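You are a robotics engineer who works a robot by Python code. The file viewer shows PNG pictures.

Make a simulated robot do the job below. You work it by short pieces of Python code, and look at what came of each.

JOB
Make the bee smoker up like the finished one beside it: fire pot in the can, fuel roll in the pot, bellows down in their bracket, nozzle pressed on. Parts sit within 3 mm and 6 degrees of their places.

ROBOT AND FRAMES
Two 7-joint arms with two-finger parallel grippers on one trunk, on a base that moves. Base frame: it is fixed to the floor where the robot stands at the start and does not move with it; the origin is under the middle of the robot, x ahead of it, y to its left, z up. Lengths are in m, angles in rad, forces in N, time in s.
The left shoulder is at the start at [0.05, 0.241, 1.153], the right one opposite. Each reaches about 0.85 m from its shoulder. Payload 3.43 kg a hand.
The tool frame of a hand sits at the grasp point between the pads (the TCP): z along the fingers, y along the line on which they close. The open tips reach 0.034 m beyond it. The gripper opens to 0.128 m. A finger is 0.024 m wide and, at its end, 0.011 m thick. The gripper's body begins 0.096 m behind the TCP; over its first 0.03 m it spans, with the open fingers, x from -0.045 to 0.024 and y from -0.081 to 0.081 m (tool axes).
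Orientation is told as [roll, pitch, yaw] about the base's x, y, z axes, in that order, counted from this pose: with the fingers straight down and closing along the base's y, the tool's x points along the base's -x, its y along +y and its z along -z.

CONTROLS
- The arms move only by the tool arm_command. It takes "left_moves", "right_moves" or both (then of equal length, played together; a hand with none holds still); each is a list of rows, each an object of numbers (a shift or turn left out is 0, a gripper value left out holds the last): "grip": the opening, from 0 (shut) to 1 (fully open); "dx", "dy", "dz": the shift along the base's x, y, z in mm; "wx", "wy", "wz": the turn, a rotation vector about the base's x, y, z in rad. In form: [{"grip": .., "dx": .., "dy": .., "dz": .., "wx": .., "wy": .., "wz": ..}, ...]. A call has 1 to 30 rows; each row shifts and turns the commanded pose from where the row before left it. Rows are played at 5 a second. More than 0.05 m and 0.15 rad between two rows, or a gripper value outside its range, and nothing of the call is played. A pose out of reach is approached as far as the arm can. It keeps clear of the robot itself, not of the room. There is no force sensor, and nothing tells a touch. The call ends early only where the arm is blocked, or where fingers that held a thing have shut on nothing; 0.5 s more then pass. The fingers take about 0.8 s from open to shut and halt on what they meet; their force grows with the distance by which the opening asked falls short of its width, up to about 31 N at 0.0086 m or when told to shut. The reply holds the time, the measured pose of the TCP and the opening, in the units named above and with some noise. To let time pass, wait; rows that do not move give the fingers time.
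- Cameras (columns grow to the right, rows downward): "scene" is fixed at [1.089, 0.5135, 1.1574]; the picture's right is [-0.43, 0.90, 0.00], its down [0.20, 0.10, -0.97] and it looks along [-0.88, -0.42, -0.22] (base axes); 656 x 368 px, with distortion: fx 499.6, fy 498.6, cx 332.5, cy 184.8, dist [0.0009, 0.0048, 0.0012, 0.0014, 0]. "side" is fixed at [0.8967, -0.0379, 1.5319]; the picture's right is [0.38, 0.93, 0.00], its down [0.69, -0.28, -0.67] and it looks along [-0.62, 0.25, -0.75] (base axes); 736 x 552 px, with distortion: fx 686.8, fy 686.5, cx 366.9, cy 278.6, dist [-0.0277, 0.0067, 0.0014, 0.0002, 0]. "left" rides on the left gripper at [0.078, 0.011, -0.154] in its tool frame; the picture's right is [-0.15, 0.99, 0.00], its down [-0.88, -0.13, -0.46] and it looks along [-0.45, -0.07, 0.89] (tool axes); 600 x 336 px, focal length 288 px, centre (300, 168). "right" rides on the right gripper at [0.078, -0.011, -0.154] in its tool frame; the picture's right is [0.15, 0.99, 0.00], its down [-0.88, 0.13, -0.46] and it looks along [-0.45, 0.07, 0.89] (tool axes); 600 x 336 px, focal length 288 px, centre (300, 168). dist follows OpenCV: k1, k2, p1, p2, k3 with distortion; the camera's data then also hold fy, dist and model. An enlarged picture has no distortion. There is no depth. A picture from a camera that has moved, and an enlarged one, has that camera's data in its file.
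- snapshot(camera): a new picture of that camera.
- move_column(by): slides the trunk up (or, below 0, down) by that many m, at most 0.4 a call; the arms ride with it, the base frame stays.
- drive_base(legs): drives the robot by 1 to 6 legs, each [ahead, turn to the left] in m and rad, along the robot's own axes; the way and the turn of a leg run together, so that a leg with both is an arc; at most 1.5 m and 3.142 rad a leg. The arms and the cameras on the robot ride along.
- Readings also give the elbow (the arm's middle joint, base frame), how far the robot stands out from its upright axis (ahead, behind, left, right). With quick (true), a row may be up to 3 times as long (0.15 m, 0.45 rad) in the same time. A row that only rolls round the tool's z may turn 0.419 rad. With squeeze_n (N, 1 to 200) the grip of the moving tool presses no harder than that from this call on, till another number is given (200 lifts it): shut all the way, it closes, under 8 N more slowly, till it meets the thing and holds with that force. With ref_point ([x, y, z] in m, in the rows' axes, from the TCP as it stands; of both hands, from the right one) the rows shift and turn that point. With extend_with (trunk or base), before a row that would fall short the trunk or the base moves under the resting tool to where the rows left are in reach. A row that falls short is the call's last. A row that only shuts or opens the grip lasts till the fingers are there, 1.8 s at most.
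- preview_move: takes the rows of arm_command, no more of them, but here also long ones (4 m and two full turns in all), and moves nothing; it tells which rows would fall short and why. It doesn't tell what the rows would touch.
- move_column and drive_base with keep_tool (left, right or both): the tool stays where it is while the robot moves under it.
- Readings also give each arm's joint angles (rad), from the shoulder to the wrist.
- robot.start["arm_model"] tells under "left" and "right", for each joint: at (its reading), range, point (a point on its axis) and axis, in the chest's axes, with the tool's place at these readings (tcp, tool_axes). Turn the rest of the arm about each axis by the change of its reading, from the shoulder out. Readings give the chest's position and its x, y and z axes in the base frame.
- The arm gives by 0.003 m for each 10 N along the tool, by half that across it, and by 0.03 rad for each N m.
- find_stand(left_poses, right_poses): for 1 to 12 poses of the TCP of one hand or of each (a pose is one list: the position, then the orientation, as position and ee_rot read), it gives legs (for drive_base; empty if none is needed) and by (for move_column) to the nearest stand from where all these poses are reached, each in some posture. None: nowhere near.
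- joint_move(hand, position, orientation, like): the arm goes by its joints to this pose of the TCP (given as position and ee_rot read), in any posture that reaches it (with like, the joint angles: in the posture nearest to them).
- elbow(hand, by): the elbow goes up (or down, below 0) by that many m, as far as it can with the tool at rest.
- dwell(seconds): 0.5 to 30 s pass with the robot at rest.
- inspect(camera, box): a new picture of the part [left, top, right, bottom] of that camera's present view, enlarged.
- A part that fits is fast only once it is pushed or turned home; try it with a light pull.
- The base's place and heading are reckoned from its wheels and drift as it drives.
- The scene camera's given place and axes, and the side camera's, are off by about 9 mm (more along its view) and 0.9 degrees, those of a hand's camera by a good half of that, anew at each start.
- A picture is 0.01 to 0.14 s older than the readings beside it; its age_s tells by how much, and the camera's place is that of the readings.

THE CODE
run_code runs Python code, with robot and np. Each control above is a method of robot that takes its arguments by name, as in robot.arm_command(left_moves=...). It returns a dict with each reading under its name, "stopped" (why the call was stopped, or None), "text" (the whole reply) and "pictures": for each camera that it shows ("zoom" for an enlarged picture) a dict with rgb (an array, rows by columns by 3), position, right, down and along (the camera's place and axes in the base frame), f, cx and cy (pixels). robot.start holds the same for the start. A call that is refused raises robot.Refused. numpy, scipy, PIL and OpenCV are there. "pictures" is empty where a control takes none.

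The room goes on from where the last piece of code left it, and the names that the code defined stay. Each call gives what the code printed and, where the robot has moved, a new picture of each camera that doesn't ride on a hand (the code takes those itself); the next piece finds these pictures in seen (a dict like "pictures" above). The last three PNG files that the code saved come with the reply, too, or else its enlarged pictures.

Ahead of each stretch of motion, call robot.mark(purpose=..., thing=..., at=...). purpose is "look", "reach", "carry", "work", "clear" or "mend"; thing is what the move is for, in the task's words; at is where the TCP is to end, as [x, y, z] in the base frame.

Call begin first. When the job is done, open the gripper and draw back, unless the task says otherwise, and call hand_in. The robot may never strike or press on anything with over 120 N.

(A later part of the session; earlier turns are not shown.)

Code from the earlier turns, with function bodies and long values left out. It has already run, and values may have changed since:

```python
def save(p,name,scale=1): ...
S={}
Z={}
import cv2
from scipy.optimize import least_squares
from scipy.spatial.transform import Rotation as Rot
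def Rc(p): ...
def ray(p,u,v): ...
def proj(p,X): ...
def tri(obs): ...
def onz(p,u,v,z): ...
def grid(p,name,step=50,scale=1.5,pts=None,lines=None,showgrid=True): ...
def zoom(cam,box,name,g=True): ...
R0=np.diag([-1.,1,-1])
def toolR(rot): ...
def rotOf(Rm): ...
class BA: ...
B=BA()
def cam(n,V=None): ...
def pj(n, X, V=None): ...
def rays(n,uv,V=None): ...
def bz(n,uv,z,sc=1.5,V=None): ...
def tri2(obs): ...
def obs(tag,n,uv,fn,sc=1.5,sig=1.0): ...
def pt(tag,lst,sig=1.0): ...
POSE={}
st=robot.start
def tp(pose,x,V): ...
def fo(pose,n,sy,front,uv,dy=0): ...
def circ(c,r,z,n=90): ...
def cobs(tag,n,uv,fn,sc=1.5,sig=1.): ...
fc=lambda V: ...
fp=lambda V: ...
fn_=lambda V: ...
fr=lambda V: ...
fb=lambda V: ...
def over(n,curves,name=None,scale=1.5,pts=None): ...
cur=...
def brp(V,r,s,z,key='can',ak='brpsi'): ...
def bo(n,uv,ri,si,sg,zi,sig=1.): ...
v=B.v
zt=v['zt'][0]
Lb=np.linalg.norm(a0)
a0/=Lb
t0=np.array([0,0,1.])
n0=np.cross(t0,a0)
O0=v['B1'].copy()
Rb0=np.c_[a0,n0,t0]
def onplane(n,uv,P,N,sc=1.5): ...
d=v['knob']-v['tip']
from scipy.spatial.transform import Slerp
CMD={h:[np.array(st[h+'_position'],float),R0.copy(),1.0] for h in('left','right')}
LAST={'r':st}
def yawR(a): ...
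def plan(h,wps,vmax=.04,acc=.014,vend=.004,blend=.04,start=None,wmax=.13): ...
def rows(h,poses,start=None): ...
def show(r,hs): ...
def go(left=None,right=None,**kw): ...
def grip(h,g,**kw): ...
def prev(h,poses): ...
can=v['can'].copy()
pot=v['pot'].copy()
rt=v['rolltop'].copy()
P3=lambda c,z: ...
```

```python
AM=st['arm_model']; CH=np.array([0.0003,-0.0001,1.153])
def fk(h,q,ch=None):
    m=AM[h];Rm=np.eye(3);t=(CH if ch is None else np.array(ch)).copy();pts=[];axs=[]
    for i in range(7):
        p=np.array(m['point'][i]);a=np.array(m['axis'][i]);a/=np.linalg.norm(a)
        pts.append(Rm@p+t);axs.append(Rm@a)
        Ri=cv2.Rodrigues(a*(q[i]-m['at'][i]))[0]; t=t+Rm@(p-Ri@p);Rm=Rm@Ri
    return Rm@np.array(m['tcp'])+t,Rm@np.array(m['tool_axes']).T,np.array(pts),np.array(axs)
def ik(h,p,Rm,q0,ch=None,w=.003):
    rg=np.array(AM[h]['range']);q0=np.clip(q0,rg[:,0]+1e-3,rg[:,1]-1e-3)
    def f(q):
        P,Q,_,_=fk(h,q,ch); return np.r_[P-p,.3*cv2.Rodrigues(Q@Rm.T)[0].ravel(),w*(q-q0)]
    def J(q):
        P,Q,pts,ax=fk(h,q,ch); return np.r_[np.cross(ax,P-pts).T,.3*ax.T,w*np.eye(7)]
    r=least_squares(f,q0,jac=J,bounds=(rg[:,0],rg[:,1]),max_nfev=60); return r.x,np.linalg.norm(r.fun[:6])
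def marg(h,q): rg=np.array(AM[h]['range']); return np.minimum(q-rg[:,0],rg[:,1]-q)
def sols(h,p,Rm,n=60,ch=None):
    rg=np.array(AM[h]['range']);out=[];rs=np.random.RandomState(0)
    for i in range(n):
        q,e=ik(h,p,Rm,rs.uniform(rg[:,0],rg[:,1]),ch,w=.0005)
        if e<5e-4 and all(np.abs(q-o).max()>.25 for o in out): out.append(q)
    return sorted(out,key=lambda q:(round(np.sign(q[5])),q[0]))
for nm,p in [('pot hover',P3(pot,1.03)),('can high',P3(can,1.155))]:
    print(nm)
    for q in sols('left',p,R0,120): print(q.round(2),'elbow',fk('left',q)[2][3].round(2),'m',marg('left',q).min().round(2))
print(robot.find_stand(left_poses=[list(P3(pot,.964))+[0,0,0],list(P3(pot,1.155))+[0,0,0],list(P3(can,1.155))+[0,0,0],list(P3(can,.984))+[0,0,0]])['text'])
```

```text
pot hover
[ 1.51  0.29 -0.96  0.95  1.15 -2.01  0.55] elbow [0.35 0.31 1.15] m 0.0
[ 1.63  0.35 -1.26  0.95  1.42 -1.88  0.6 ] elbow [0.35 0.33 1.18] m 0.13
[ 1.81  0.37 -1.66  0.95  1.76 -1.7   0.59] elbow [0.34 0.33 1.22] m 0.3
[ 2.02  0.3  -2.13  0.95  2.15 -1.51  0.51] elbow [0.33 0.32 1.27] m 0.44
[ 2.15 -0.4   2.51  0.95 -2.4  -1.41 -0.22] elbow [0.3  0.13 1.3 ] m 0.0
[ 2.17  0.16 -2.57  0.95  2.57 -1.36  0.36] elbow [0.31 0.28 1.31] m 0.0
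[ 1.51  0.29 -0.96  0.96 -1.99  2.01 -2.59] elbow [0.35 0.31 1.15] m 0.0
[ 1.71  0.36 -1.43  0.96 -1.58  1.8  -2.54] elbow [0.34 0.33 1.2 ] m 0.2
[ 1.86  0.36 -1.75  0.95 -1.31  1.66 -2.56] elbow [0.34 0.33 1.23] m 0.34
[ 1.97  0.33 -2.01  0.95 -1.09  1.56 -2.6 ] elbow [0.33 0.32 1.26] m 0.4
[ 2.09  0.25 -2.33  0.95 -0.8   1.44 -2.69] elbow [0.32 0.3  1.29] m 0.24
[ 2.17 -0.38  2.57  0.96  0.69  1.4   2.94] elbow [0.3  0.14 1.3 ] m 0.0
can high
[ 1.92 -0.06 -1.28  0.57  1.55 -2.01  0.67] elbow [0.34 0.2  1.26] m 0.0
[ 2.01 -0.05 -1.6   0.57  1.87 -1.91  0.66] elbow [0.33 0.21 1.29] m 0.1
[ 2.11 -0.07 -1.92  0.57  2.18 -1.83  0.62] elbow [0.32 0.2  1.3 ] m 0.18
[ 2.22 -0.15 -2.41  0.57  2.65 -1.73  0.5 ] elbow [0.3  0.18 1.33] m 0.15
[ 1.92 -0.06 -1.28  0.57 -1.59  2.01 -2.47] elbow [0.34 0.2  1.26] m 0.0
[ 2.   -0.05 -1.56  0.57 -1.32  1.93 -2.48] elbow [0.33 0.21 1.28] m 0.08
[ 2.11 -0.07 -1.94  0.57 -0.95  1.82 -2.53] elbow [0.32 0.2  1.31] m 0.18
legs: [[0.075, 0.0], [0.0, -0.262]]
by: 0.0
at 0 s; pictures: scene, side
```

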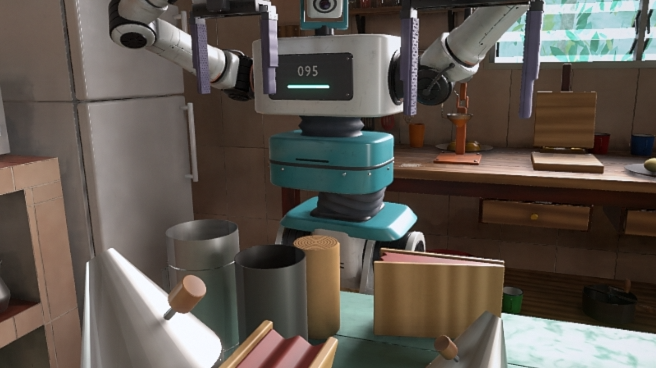

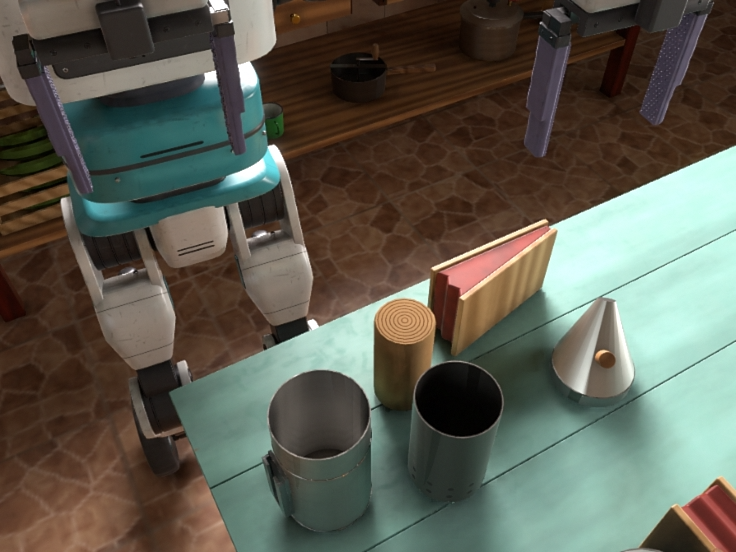

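```python
qa=np.array(AM['left']['at']); 
qb,e=ik('left',P3(pot,1.06),R0,np.array([1.95,.33,-1.95,.95,2.0,-1.6,.55]));print(qb,e)
for t in np.linspace(0,1,11):
    P,Q,pts,_=fk('left',qa+(qb-qa)*t);print(P.round(3),Q[:,2].round(2),pts[3].round(2))
# right arm, bellows
psi=v['brpsi'][0]; eo=np.array([np.cos(psi),np.sin(psi),0]); a1=np.array([0,0,-1.]);n1=-eo;t1=np.cross(a1,n1);Rb1=np.c_[a1,n1,t1]
O1=P3(can,.9625)+eo*.06645
def Rtool_b(th,up=1):
    z=np.array([np.sin(th),0,-np.cos(th)]);x=up*np.array([np.cos(th),0,np.sin(th)]);return np.c_[x,np.cross(z,x),z]
for thd in (90,80):
  for up in (1,-1):
    Rt=Rtool_b(np.radians(thd),up);pb=np.array([.01,-.032,.01])
    for nm,O,Rb in [('pick',O0,Rb0),('place',O1,Rb1),('high',O1+[0,0,.09],Rb1)]:
        ss=sols('right',O+Rb@pb,Rb@Rt,50); ss=sorted(ss,key=lambda q:-marg('right',q).min())[:4]
        print(thd,up,nm,(O+Rb@pb).round(3))
        for q in ss: print('   ',q.round(2),'elbow',fk('right',q)[2][3].round(2),'m',marg('right',q).min().round(2))
```

```text
[ 1.98016896  0.31292526 -1.9348061   0.89693355  2.01452043 -1.64151491  0.52809136] 8.216663156558208e-06
[0.461 0.389 1.145] [ 0.  0. -1.] [0.17 0.46 1.34]
[0.425 0.49  1.145] [ 0.09 -0.11 -0.99] [0.11 0.5  1.31]
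[0.39  0.553 1.104] [ 0.16 -0.25 -0.95] [0.07 0.53 1.26]
[0.378 0.569 1.04 ] [ 0.2  -0.41 -0.89] [0.06 0.55 1.2 ]
[0.394 0.54  0.975] [ 0.19 -0.56 -0.8 ] [0.08 0.55 1.14]
[0.433 0.476 0.929] [ 0.11 -0.68 -0.73] [0.12 0.54 1.1 ]
[0.477 0.395 0.912] [-0.   -0.72 -0.7 ] [0.18 0.51 1.08]
[0.516 0.312 0.921] [-0.12 -0.67 -0.73] [0.24 0.48 1.09]
[0.546 0.245 0.949] [-0.19 -0.52 -0.83] [0.3  0.43 1.13]
[0.571 0.202 0.993] [-0.15 -0.29 -0.94] [0.33 0.38 1.2 ]
[0.596 0.184 1.06 ] [ 0. -0. -1.] [0.33 0.32 1.27]
90 1 pick [0.421 0.27  0.847]
    [ 0.92 -0.09 -1.57  0.84 -0.11  0.74 -2.14] elbow [ 0.29 -0.19  0.97] m 0.31
    [ 0.81 -0.11 -1.34  0.84 -0.46  0.77 -1.99] elbow [ 0.28 -0.19  0.95] m 0.3
    [ 1.07 -0.12 -1.91  0.84  0.41  0.76 -2.37] elbow [ 0.31 -0.19  1.  ] m 0.28
    [ 0.72 -0.14 -1.14  0.84 -0.75  0.82 -1.88] elbow [ 0.26 -0.18  0.93] m 0.27
90 1 place [ 0.589 -0.046  0.952]
    [ 1.79  0.03 -1.95  0.83 -1.15  1.46  0.57] elbow [ 0.35 -0.23  1.21] m 0.43
    [ 1.87 -0.01 -2.15  0.83  2.19 -1.38 -2.62] elbow [ 0.35 -0.22  1.23] m 0.38
    [ 1.44  0.01 -1.1   0.83  1.15 -1.82 -2.58] elbow [ 0.36 -0.23  1.12] m 0.19
    [ 1.43  0.01 -1.05  0.83 -2.04  1.84  0.56] elbow [ 0.36 -0.23  1.12] m 0.17
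90 1 high [ 0.589 -0.046  1.042]
    [ 1.91 -0.01 -1.89  0.7  -1.11  1.63  0.51] elbow [ 0.34 -0.22  1.25] m 0.38
    [ 1.69 -0.01 -1.27  0.7   1.42 -1.86 -2.6 ] elbow [ 0.36 -0.22  1.2 ] m 0.15
    [ 1.59 -0.06 -0.96  0.7   1.09 -1.97 -2.64] elbow [ 0.36 -0.21  1.17] m 0.04
    [ 1.58 -0.07 -0.9   0.7  -2.11  1.99  0.49] elbow [ 0.36 -0.2   1.17] m 0.02
90 -1 pick [0.421 0.27  0.847]
    [ 0.98 -0.1  -1.7   0.84  0.1   0.74  0.91] elbow [ 0.3  -0.19  0.98] m 0.3
    [ 0.85 -0.1  -1.42  0.84 -0.34  0.75  1.1 ] elbow [ 0.28 -0.19  0.95] m 0.3
    [ 1.1  -0.13 -1.98  0.84  0.51  0.78  0.73] elbow [ 0.32 -0.18  1.01] m 0.27
    [ 1.17 -0.17 -2.14  0.84 -2.39 -0.82 -2.5 ] elbow [ 0.32 -0.17  1.02] m 0.24
90 -1 place [ 0.589 -0.046  0.952]
    [ 1.73  0.05 -1.78  0.83 -1.32  1.53 -2.55] elbow [ 0.36 -0.24  1.2 ] m 0.45
    [ 1.83  0.01 -2.05  0.83 -1.05  1.42 -2.59] elbow [ 0.35 -0.23  1.22] m 0.41
    [ 1.86  0.   -2.11  0.83  2.15 -1.39  0.53] elbow [ 0.35 -0.22  1.23] m 0.4
    [ 1.55  0.05 -1.36  0.83 -1.73  1.71 -2.54] elbow [ 0.36 -0.24  1.15] m 0.3
90 -1 high [ 0.589 -0.046  1.042]
    [ 1.96 -0.03 -2.04  0.7   2.18 -1.58  0.48] elbow [ 0.34 -0.21  1.26] m 0.37
    [ 1.95 -0.03 -1.99  0.7  -1.01  1.6  -2.65] elbow [ 0.34 -0.22  1.26] m 0.35
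    [ 1.7  -0.01 -1.29  0.7  -1.7   1.85 -2.6 ] elbow [ 0.36 -0.22  1.2 ] m 0.16
    [ 1.65 -0.03 -1.13  0.7   1.27 -1.91  0.53] elbow [ 0.36 -0.21  1.18] m 0.1
80 1 pick [0.421 0.27  0.847]
    [ 0.95 -0.04 -1.51  1.   -0.51  0.58 -1.77] elbow [ 0.3  -0.21  0.97] m 0.36
    [ 1.07 -0.05 -1.74  1.   -0.08  0.54 -2.  ] elbow [ 0.32 -0.21  1.  ] m 0.35
    [ 0.84 -0.06 -1.3   1.   -0.86  0.66 -1.61] elbow [ 0.28 -0.2   0.95] m 0.34
    [ 1.15 -0.06 -1.87  1.    0.18  0.55 -2.14] elbow [ 0.33 -0.2   1.02] m 0.34
80 1 place [ 0.589 -0.046  0.952]
80 1 high [ 0.589 -0.046  1.042]
80 -1 pick [0.421 0.27  0.847]
    [ 0.97 -0.04 -1.54  1.   -0.45  0.57  1.34] elbow [ 0.31 -0.21  0.98] m 0.36
    [ 1.12 -0.06 -1.82  1.    0.09  0.54  1.05] elbow [ 0.33 -0.2   1.01] m 0.35
    [ 0.66 -0.14 -0.95  1.    1.82 -0.84 -1.47] elbow [ 0.25 -0.18  0.92] m 0.26
    [ 1.32 -0.15 -2.21  1.   -2.35 -0.64 -2.46] elbow [ 0.34 -0.18  1.06] m 0.25
80 -1 place [ 0.589 -0.046  0.952]
80 -1 high [ 0.589 -0.046  1.042]
at 0 s; pictures: none, as the robot has not moved
```

```python
print('finished can ring',bz('l_fin',[(240,117),(150,160),(330,153)],zt+.003,1).round(3))
robot.mark(purpose='reach',thing='fire pot',at=[float(pot[0]),float(pot[1]),.964])
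tgt=P3(pot,1.10)
qb,e=ik('left',tgt,R0,np.array([2.05,.3,-2.05,.85,2.1,-1.62,.52]));print(qb)
r=robot.joint_move(hand='left',position=[float(x) for x in tgt],orientation=[0,0,0],like=[float(x) for x in qb]);LAST['r']=r
CMD['left'][0]=tgt; show(r,['left','right']); print(r['text'])
prev('left',[[P3(pot,.964),R0,.86],[P3(pot,1.152),R0,.86],[P3(can,1.152),R0,.86],[P3(can,.984),R0,.86],[P3(can,1.03),R0,.86],[P3(rt,1.02),R0,.86],[P3(rt,.943),R0,.86],[P3(rt,1.13),R0,.86],[P3(can,1.13),R0,.86]])
```

```text
finished can ring [[0.789 0.237 0.782]
 [0.808 0.189 0.782]
 [0.817 0.275 0.782]]
[ 2.0624331   0.25166034 -2.02641717  0.79027645  2.12627529 -1.69226051  0.46230866]
left [0.5962, 0.1855, 1.0995] [-0.004, -0.002, 0.002] open 0.1282 err [ 0.2  1.5 -0.5] [-0.004 -0.002  0.002] q [2.028, 0.272, -1.925, 0.796, 2.039, -1.719, 0.483] elbow [0.3235, 0.3079, 1.2798]
right [0.3724, -0.022, 1.1645] [0.001, 0.001, -0.001] open 0.128 err [ 0.3  0.2 -0.3] [ 0.001  0.001 -0.001] q [1.925, 0.215, -1.182, 1.562, -1.192, 2.011, -1.637] elbow [0.3353, -0.2891, 1.2651]
t 6.0 stopped None chest [0.0004, -0.0006, 1.1537] [0.0026, 0.0002, 0.0]
clock: 6.0
left_position: [0.5962, 0.1855, 1.0995]
left_ee_rot: [-0.004, -0.002, 0.002]
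left_opening: 0.1282
left_joint angles: [2.028, 0.272, -1.925, 0.796, 2.039, -1.719, 0.483]
left_elbow: [0.3235, 0.3079, 1.2798]
right_position: [0.3724, -0.022, 1.1645]
right_ee_rot: [0.001, 0.001, -0.001]
right_opening: 0.128
right_joint angles: [1.925, 0.215, -1.182, 1.562, -1.192, 2.011, -1.637]
right_elbow: [0.3353, -0.2891, 1.2651]
trunk travel left (down, up): [-0.324, 0.077]
robot x, y, heading: [0.0026, 0.0002, 0.0]
stands out: [0.642, 0.28, 0.377, 0.354]
chest position: [0.0004, -0.0006, 1.1537]
chest axes: [[1.0, 0.0, -0.0001], [0.0, 1.0, 0.0], [0.0001, 0.0, 1.0]]
every row is in reach
at 6 s; pictures: scene, side
```

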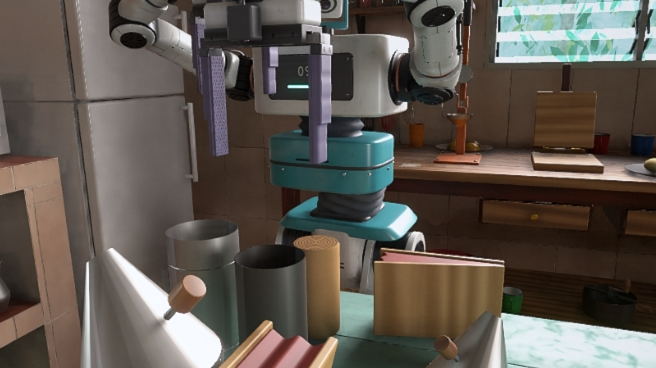

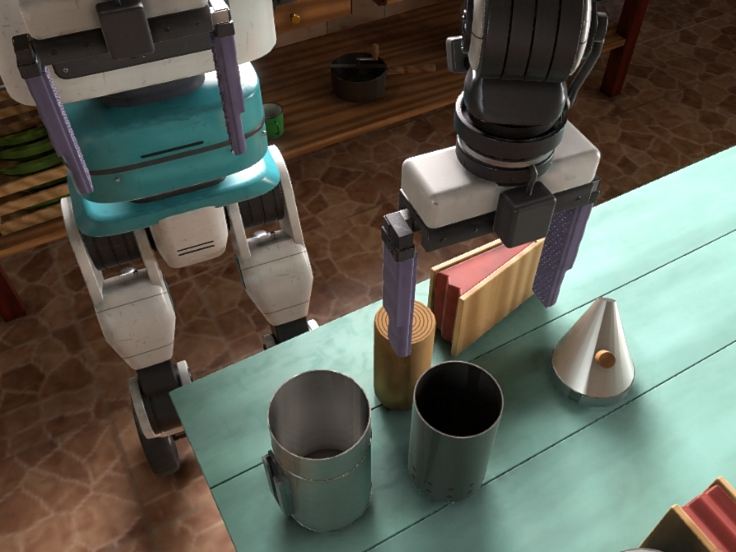

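```python
def newpose(h,name):
    r=LAST['r']; POSE[name]=(np.array(r[h+'_position']),toolR(r[h+'_ee_rot'])); B.add(name,np.zeros(6),[.0004]*3+[.001]*3); CUR[h]=name
CUR={'left':'left0','right':'right0'}
def zm(cam_,box,name,g=False):
    p=zoom(cam_,[int(b) for b in box],name,g)
    if cam_ in CUR: p['pose']=CUR[cam_]
    return p
def snap(c,name,scale=2):
    p=robot.snapshot(camera=c)['pictures'][c];p['cam']=c;Z[name]=p
    if c in CUR: p['pose']=CUR[c]
    if scale: save(p,name+'.png',scale)
    return p
def zat(c,X,name,half=60):
    p=robot.snapshot(camera=c)['pictures'][c];H,W=p['rgb'].shape[:2];u,w=proj(p,X)[0];hy=half*H/W
    u=np.clip(u,half,W-half);w=np.clip(w,hy,H-hy)
    return zm(c,[u-half,w-hy,u+half,w+hy],name)
def fingers(h,op=None):
    r=LAST['r'];t=np.array(r[h+'_position']);Rm=toolR(r[h+'_ee_rot']);o=(op or r[h+'_opening'])/2+.0008
    return [t+np.array([[-.0116,s*o,-.03],[-.0116,s*o,.034],[.0116,s*o,.034],[.0116,s*o,-.03]])@Rm.T for s in(-1,1)]
newpose('left','left1')
snap('left','l1',0); over('l1',cur+fingers('left'),scale=2)
zm('scene',[195,90,345,175],'c1');over('c1',fingers('left'))
zm('side',[380,240,580,370],'s1');over('s1',fingers('left'))
```

```text
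at 6 s; pictures: l1_o.png, c1_o.png, s1_o.png
```

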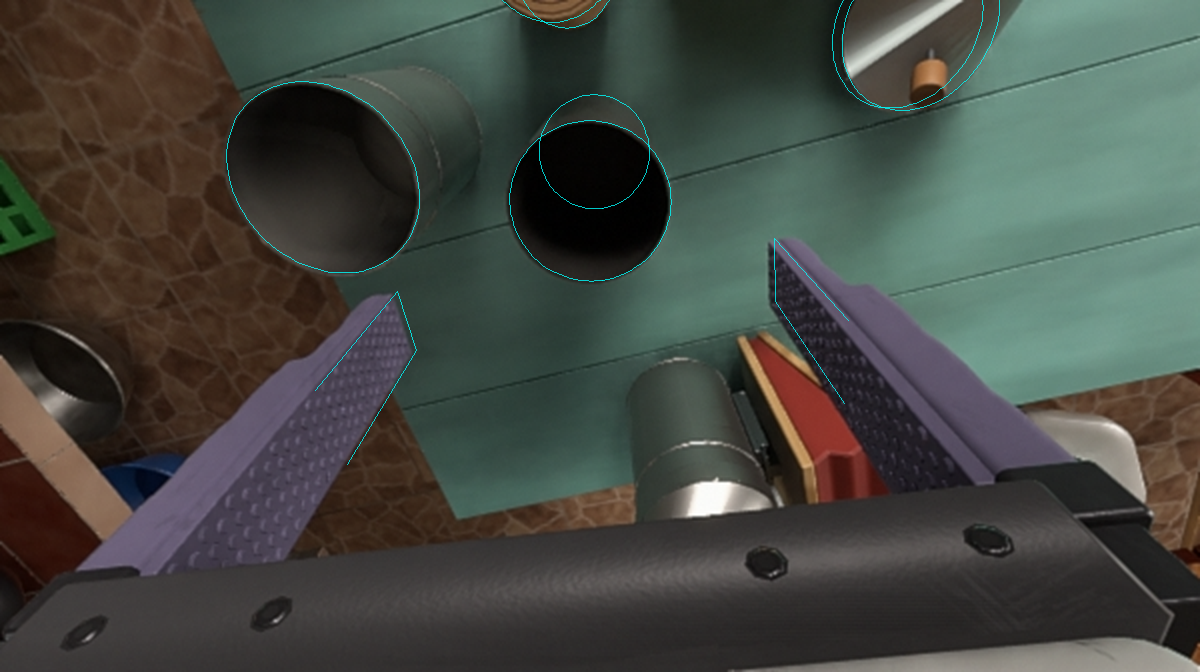

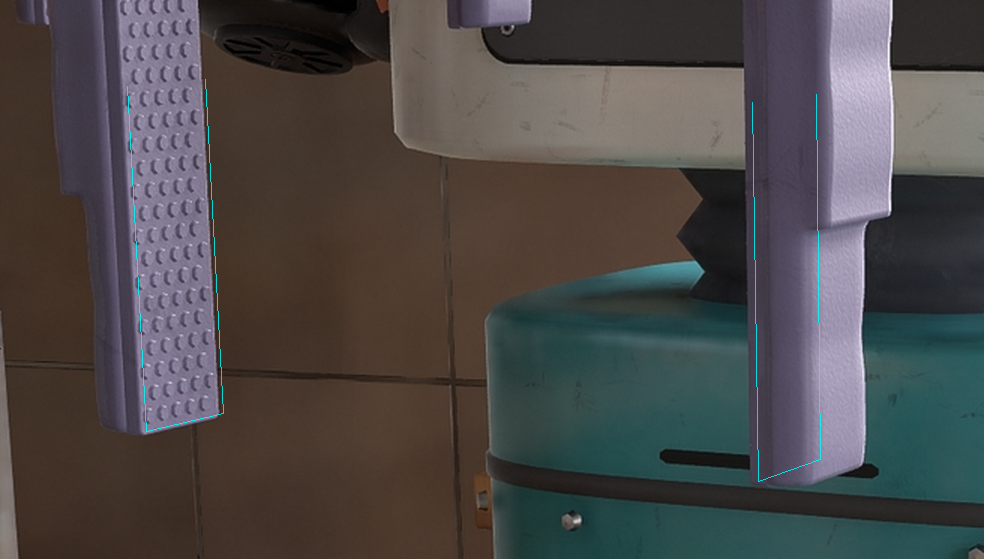

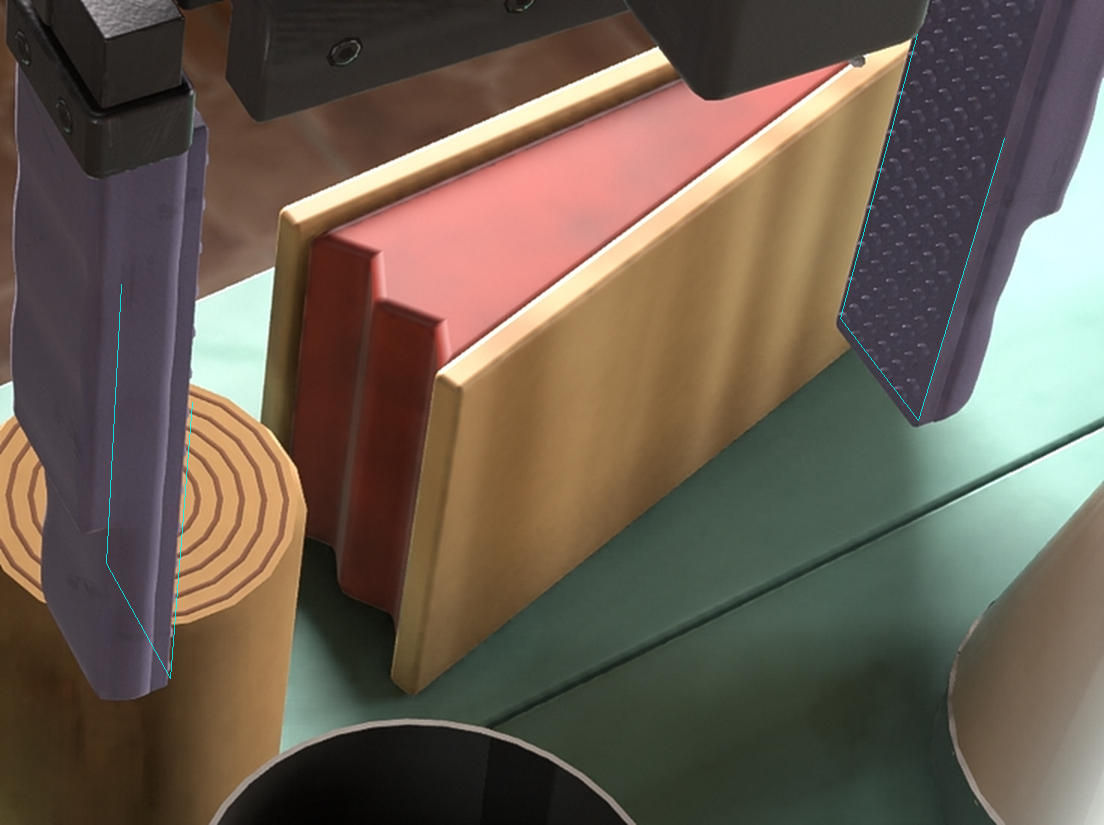

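```python
MT={}
for h in('left','right'):
    t,Rm=POSE[h+'0'];p=S[h];MT[h]=(Rm.T@(p['position']-t),Rm.T@Rc(p));print(h,MT[h][0].round(4),MT[h][1].T.round(4))
def curpose(h):
    p=robot.snapshot(camera=h)['pictures'][h];Rm=Rc(p)@MT[h][1].T;return p['position']-Rm@MT[h][0],Rm
def newpose(h,name):
    POSE[name]=curpose(h);B.add(name,np.zeros(6),[.0004]*3+[.001]*3);CUR[h]=name
    print(name,POSE[name][0].round(4),rotOf(POSE[name][1]).round(4),'vs cmd',((POSE[name][0]-CMD[h][0])*1000).round(1),Rot.from_matrix(POSE[name][1]@CMD[h][1].T).as_rotvec().round(4))
def fingers(h,op=None):
    t,Rm=POSE[CUR[h]];o=(op or LAST['r'][h+'_opening'])/2+.0008
    return [t+np.array([[-.0116,s*o,-.03],[-.0116,s*o,.034],[.0116,s*o,.034],[.0116,s*o,-.03]])@Rm.T for s in(-1,1)]
newpose('left','left1')
for a in [('left1','c1',-1,1,(142,435)),('left1','c1',-1,-1,(220,416)),('left1','c1',1,1,(752,483)),('left1','s1',-1,1,(168,686)),('left1','s1',1,-1,(837,325)),('left1','s1',1,1,(915,427))]: fo(*a)
zm('left',[105,25,345,160],'l1z',True)
zm('left',[305,160,455,265],'l1f',True)
```

```text
left [ 0.0779  0.0125 -0.1549] [[-0.1464  0.9892  0.0001]
 [-0.8809 -0.1303 -0.4551]
 [-0.4501 -0.0668  0.8905]]
right [ 0.0783 -0.0111 -0.1547] [[ 0.148   0.989  -0.0007]
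 [-0.8797  0.1313 -0.457 ]
 [-0.4518  0.0682  0.8895]]
left1 [0.5971 0.1834 1.0994] [-0.0036 -0.0054  0.0006] vs cmd [ 1.1 -0.6 -0.6] [-0.0036 -0.0054  0.0006]
at 6 s; pictures: l1z.png, l1f.png
```

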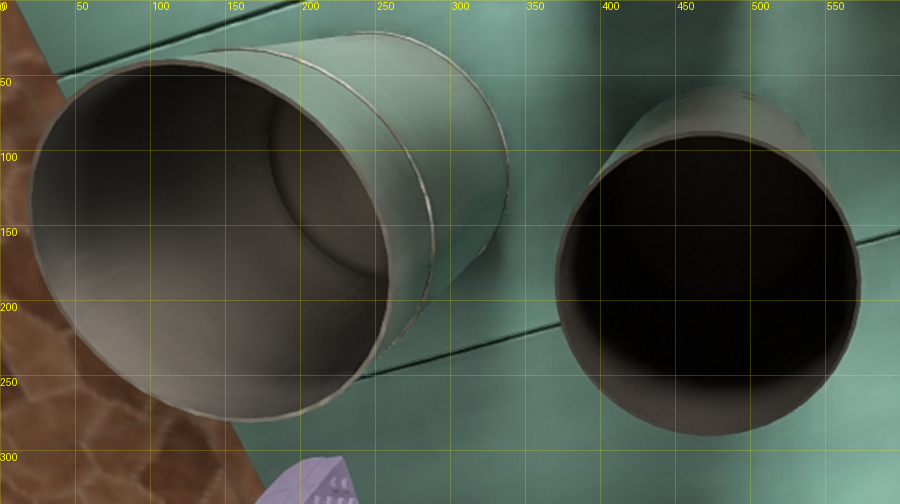

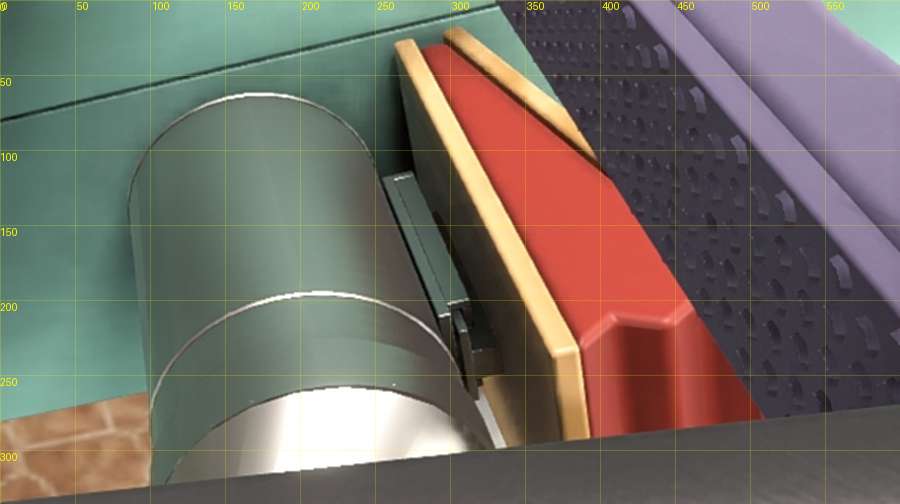

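```python
r=LAST['r']
for h in('left','right'):
    P,Q,_,_=fk(h,r[h+'_joint angles'],r['chest position']);print(h,P.round(4),rotOf(Q).round(4),r[h+'_position'],r[h+'_ee_rot'])
    p=robot.snapshot(camera=h)['pictures'][h];print({k:v for k,v in p.items() if k!='rgb'})
    P,Q,_,_=fk(h,st[h+'_joint angles'],st['chest position']);print(h,'start',P.round(4),rotOf(Q).round(4),st[h+'_position'],st[h+'_ee_rot'])
cobs('can','l1z',[(31,200),(175,61),(390,290),(250,420),(75,335),(330,147),(80,94),(340,392)],fc)
cobs('pot','l1z',[(558,282),(708,133),(858,284),(708,433),(600,181),(815,179)],fp)
cobs('ring','l1z',[(245,48),(433,240),(390,127)],fr)
cobs('canb','l1z',[(375,32),(509,175),(470,78)],fb)
for k in ['left0','right0','left1']: B.add(k,np.zeros(6),[.001]*3+[.003]*3)
print(B.solve()); B.report(['left','right','side','scene','left0','right0','left1','zt','can','pot','rolltop','noz'])
```

```text
left [0.5968 0.1839 1.1009] [-0.0054 -0.0052  0.0011] [0.5962, 0.1855, 1.0995] [-0.004, -0.002, 0.002]
{'position': array([0.5183, 0.1964, 1.2538]), 'right': array([ 0.1459,  0.9893, -0.0029]), 'down': array([ 0.8785, -0.1281,  0.4602]), 'along': array([ 0.455 , -0.0698, -0.8877]), 'f': 288.1, 'cx': 300.0, 'cy': 168.0, 'age_s': 0.038}
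left start [0.461  0.3884 1.1451] [0.0002 0.001  0.0007] [0.4614, 0.3888, 1.1439] [0.0, -0.001, 0.001]
right [ 0.3725 -0.0234  1.166 ] [ 0.0007 -0.0008 -0.0025] [0.3724, -0.022, 1.1645] [0.001, 0.001, -0.001]
{'position': array([ 0.2942, -0.0333,  1.3193]), 'right': array([-0.1471,  0.9891,  0.0018]), 'down': array([0.8804, 0.1299, 0.4561]), 'along': array([ 0.4509,  0.0687, -0.89  ]), 'f': 288.1, 'cx': 300.0, 'cy': 168.0, 'age_s': 0.052}
right start [ 0.3724 -0.0234  1.1661] [ 0.0007 -0.0008 -0.0025] [0.3723, -0.0221, 1.1645] [0.001, 0.001, -0.001]
86.5882587976501
left [ 6.2 -2.   3.   6.6 -4.1  0.3] +- [0.5 0.6 0.9 2.6 1.8 1.6]
right [-1.5  2.3 -2.4  2.3 -3.9  0.5] +- [0.5 0.7 0.9 3.  2.1 1.9]
side [ 2.6  4.6  2.8 -1.9 -2.3  5.8] +- [1.2 1.2 1.9 1.4 1.6 1.4]
scene [-3.6 -5.5 -3.7  4.5 -2.6  9.7] +- [1.5 1.4 2.1 1.6 1.9 1.2]
left0 [ 0.2 -0.5  0.1  0.3  0.5  0.1] +- [0.7 0.9 0.6 1.6 2.2 1.9]
right0 [ 0.  -0.2  0.1 -0.1  1.1  0.7] +- [0.8 0.9 0.7 1.9 2.7 2.1]
left1 [-0.4  0.8 -0.3 -0.2  0.5 -0.9] +- [0.7 0.7 0.6 1.6 2.3 2. ]
zt [779.6] +- [1.4]
can [562.9  49.1 948.7  49. ] +- [0.7 0.8 1.  0.2]
pot [595.9 183.5 941.   43.5] +- [0.7 0.7 1.1 0.2]
rolltop [471.4 182.5 918.9] +- [0.7 0.7 1.1]
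noz [543.6 419.  798.7  52.3] +- [0.9 1.  1.4 0.2]
  res B3@s_bel [-1.2  2.5]
  res pot@r_can [0.5 1.4 2.3]
  res noz@s_noz 1.7
  res br15-18@s_br [ 2. -1.]
  res can@l1z 2.0
at 6 s; pictures: none, as the robot has not moved
```

```python
go(left=plan('left',[(P3(pot,.964),R0,.85)]))
newpose('left','left2')
zat('scene',P3(pot,.945),'c2',70);over('c2',fingers('left')+cur[:2])
zat('side',P3(pot,.945),'s2',90);over('s2',fingers('left')+cur[:2])
zm('left',[170,70,420,210],'l2');over('l2',fingers('left')+cur[:2])
```

```text
left [0.5964, 0.1857, 0.9661] [-0.001, 0.0, 0.001] open 0.1109 err [0.4 1.7 2.1] [-0.001 -0.     0.001] q [1.859, 0.363, -1.99, 1.026, 1.963, -1.452, 0.585] elbow [0.3356, 0.3352, 1.228]
t 7.8 stopped None chest [0.0003, -0.0006, 1.1535] [0.0026, 0.0002, 0.0]
left2 [0.5975 0.1838 0.9633] [ 0.0007 -0.0028  0.0015] vs cmd [ 1.5 -0.2 -0.7] [ 0.0007 -0.0028  0.0015]
at 8 s; pictures: scene, side, c2_o.png, s2_o.png, l2_o.png
```

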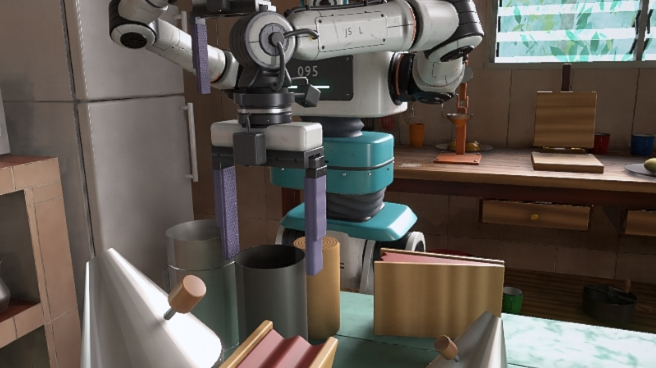

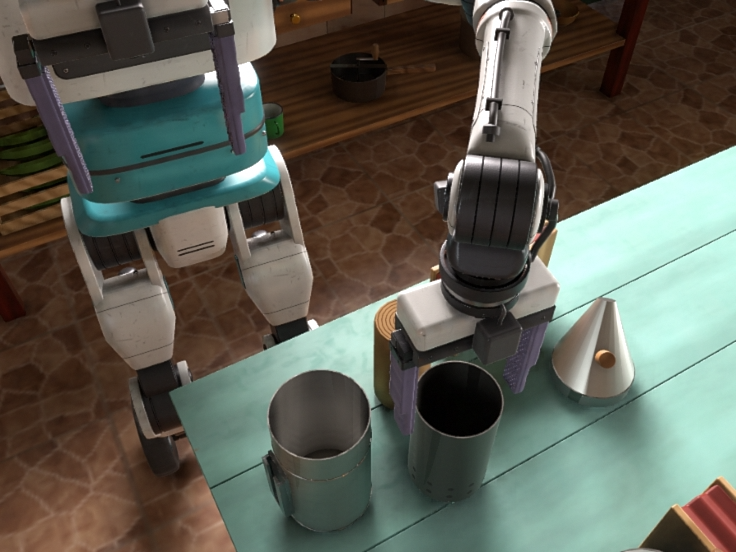

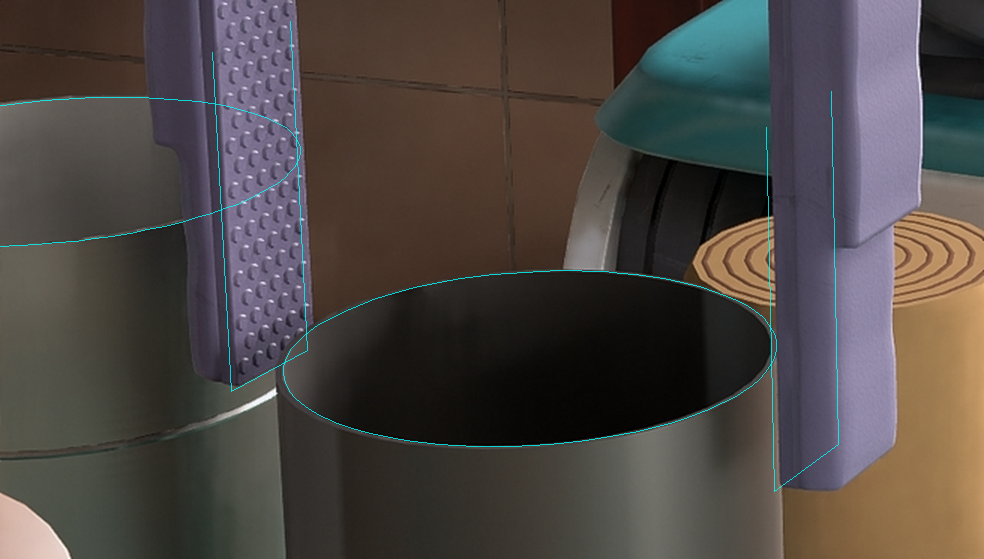

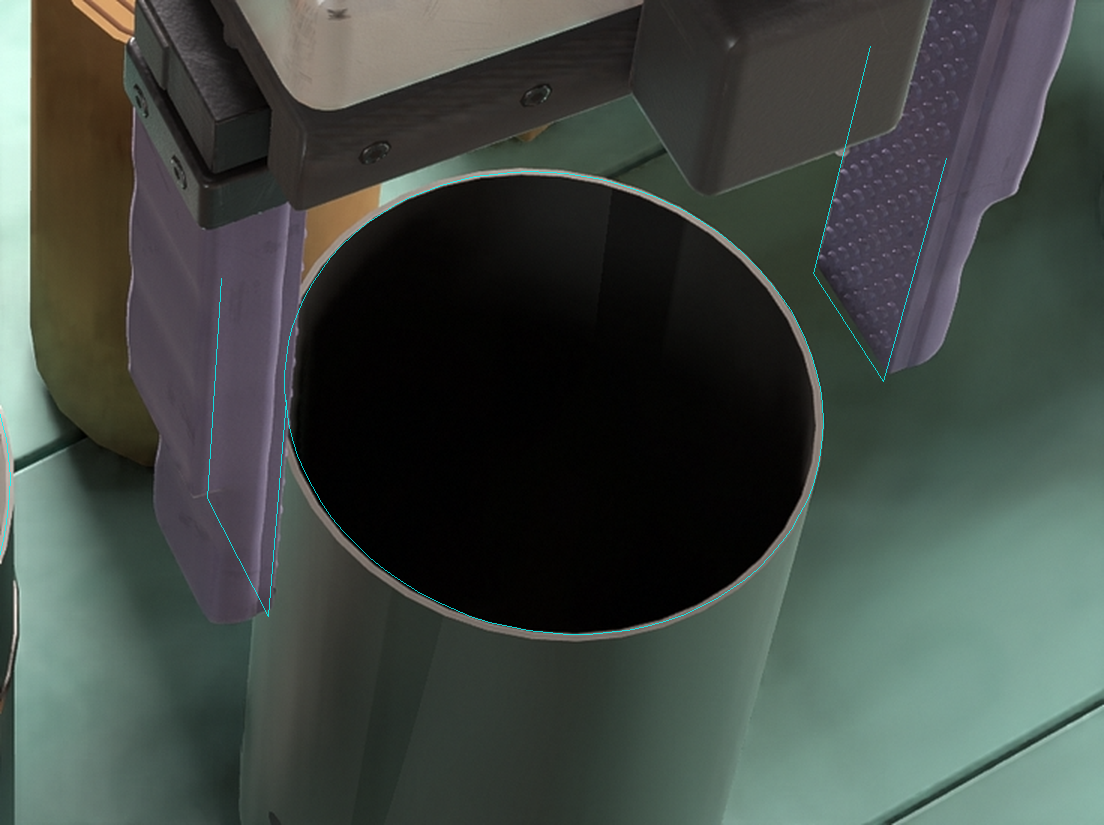

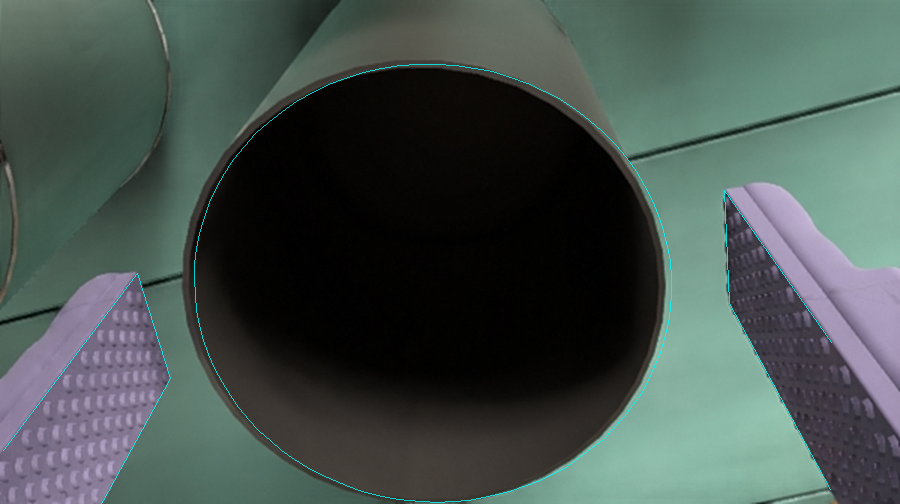

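```python
go(left=[[CMD['left'][0]+[-.0003,-.0012,0],R0,.75]]+[[CMD['left'][0]+[-.0003,-.0012,0],R0,.58]]*3)
op=LAST['r']['left_opening']
if .082<op<.091:
    OFFL=np.array([-.0003,-.0012,0])
    robot.mark(purpose='carry',thing='fire pot',at=[float(can[0]),float(can[1]),.985])
    go(left=plan('left',[(P3(pot,1.15)+OFFL,R0,None,.035),(P3(can,1.148)+OFFL,R0,None)]))
    newpose('left','left3')
```

```text
left [0.5956, 0.1816, 0.9643] [0.001, 0.0, 0.001] open 0.0881 err [-0.1 -1.2  0.3] [0.001 0.    0.001] q [1.857, 0.358, -1.988, 1.028, 1.962, -1.45, 0.592] elbow [0.337, 0.3338, 1.2295]
t 9.2 stopped None chest [0.0004, -0.0006, 1.1535] [0.0026, 0.0002, 0.0]
left [0.5608, 0.0467, 1.149] [0.001, 0.0, 0.001] open 0.0749 err [-1.7 -1.6  1. ] [0.001 0.    0.001] q [2.084, -0.051, -1.861, 0.599, 2.114, -1.826, 0.648] elbow [0.3193, 0.207, 1.2984]
t 11.6 stopped None chest [0.0003, -0.0007, 1.154] [0.0026, 0.0002, 0.0]
left3 [0.5625 0.0459 1.1482] [ 0.0006 -0.0033  0.0029] vs cmd [-0.  -2.4  0.2] [ 0.0006 -0.0033  0.0029]
at 12 s; pictures: scene, side
```

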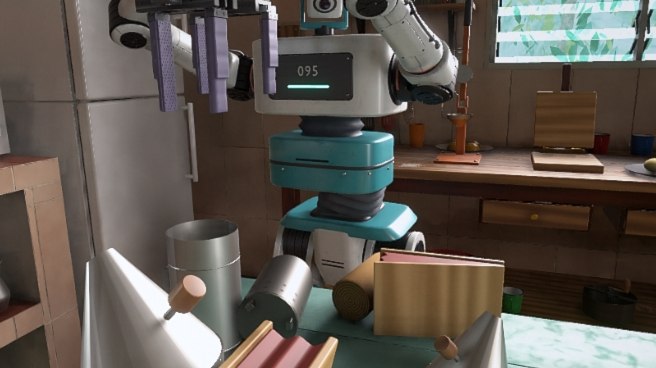

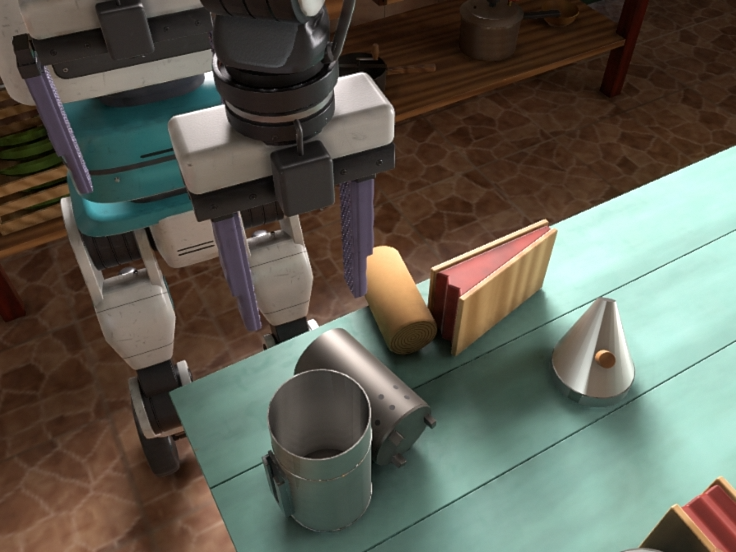

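```python
zm('side',[260,230,480,490],'m_s',True)
zm('scene',[220,240,400,350],'m_c',True)
zm('right',[280,40,480,210],'m_r',True)
```

```text
at 12 s; pictures: m_s.png, m_c.png, m_r.png
```

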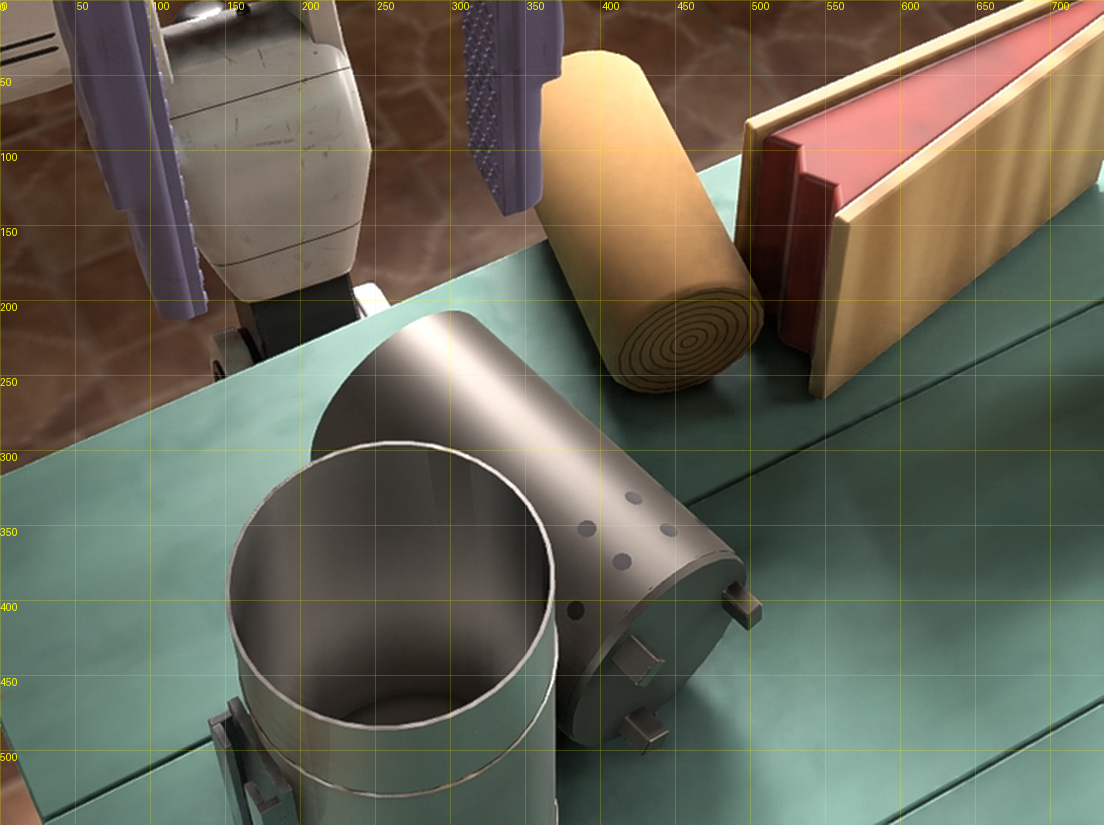

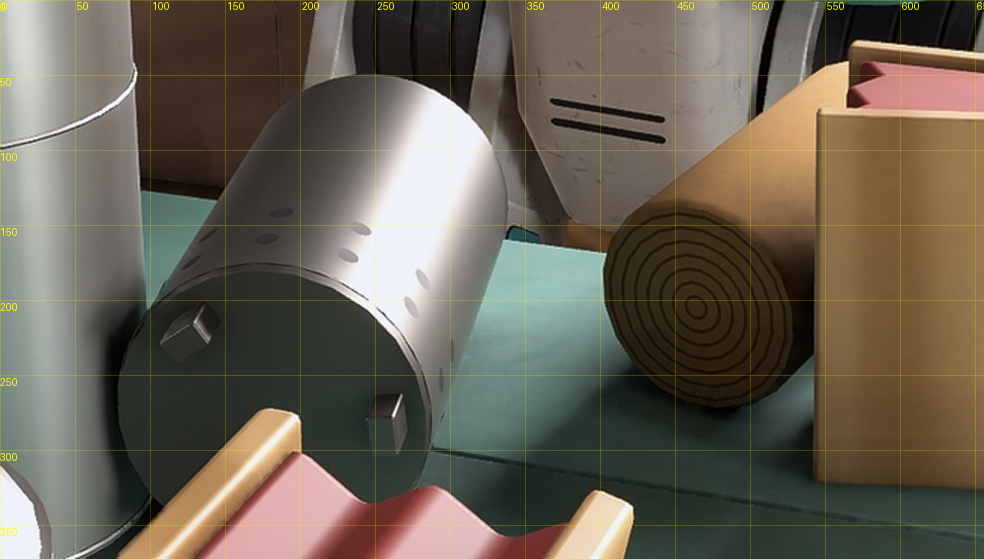

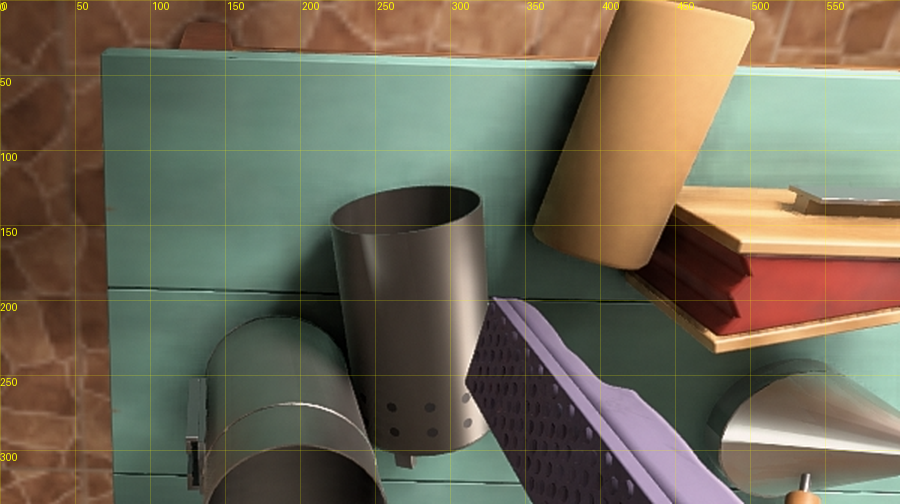

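```python
zm('side',[260,230,480,490],'m_s2'); over('m_s2',cur[:1])
print(np.abs(cv2.blur(Z['m_s']['rgb'].astype(float)-Z['m_s2']['rgb'],(5,5))).max())
snap('left','m_l');snap('right','m_r0')
```

```text
2.0
at 12 s; pictures: m_s2_o.png, m_l.png, m_r0.png
```

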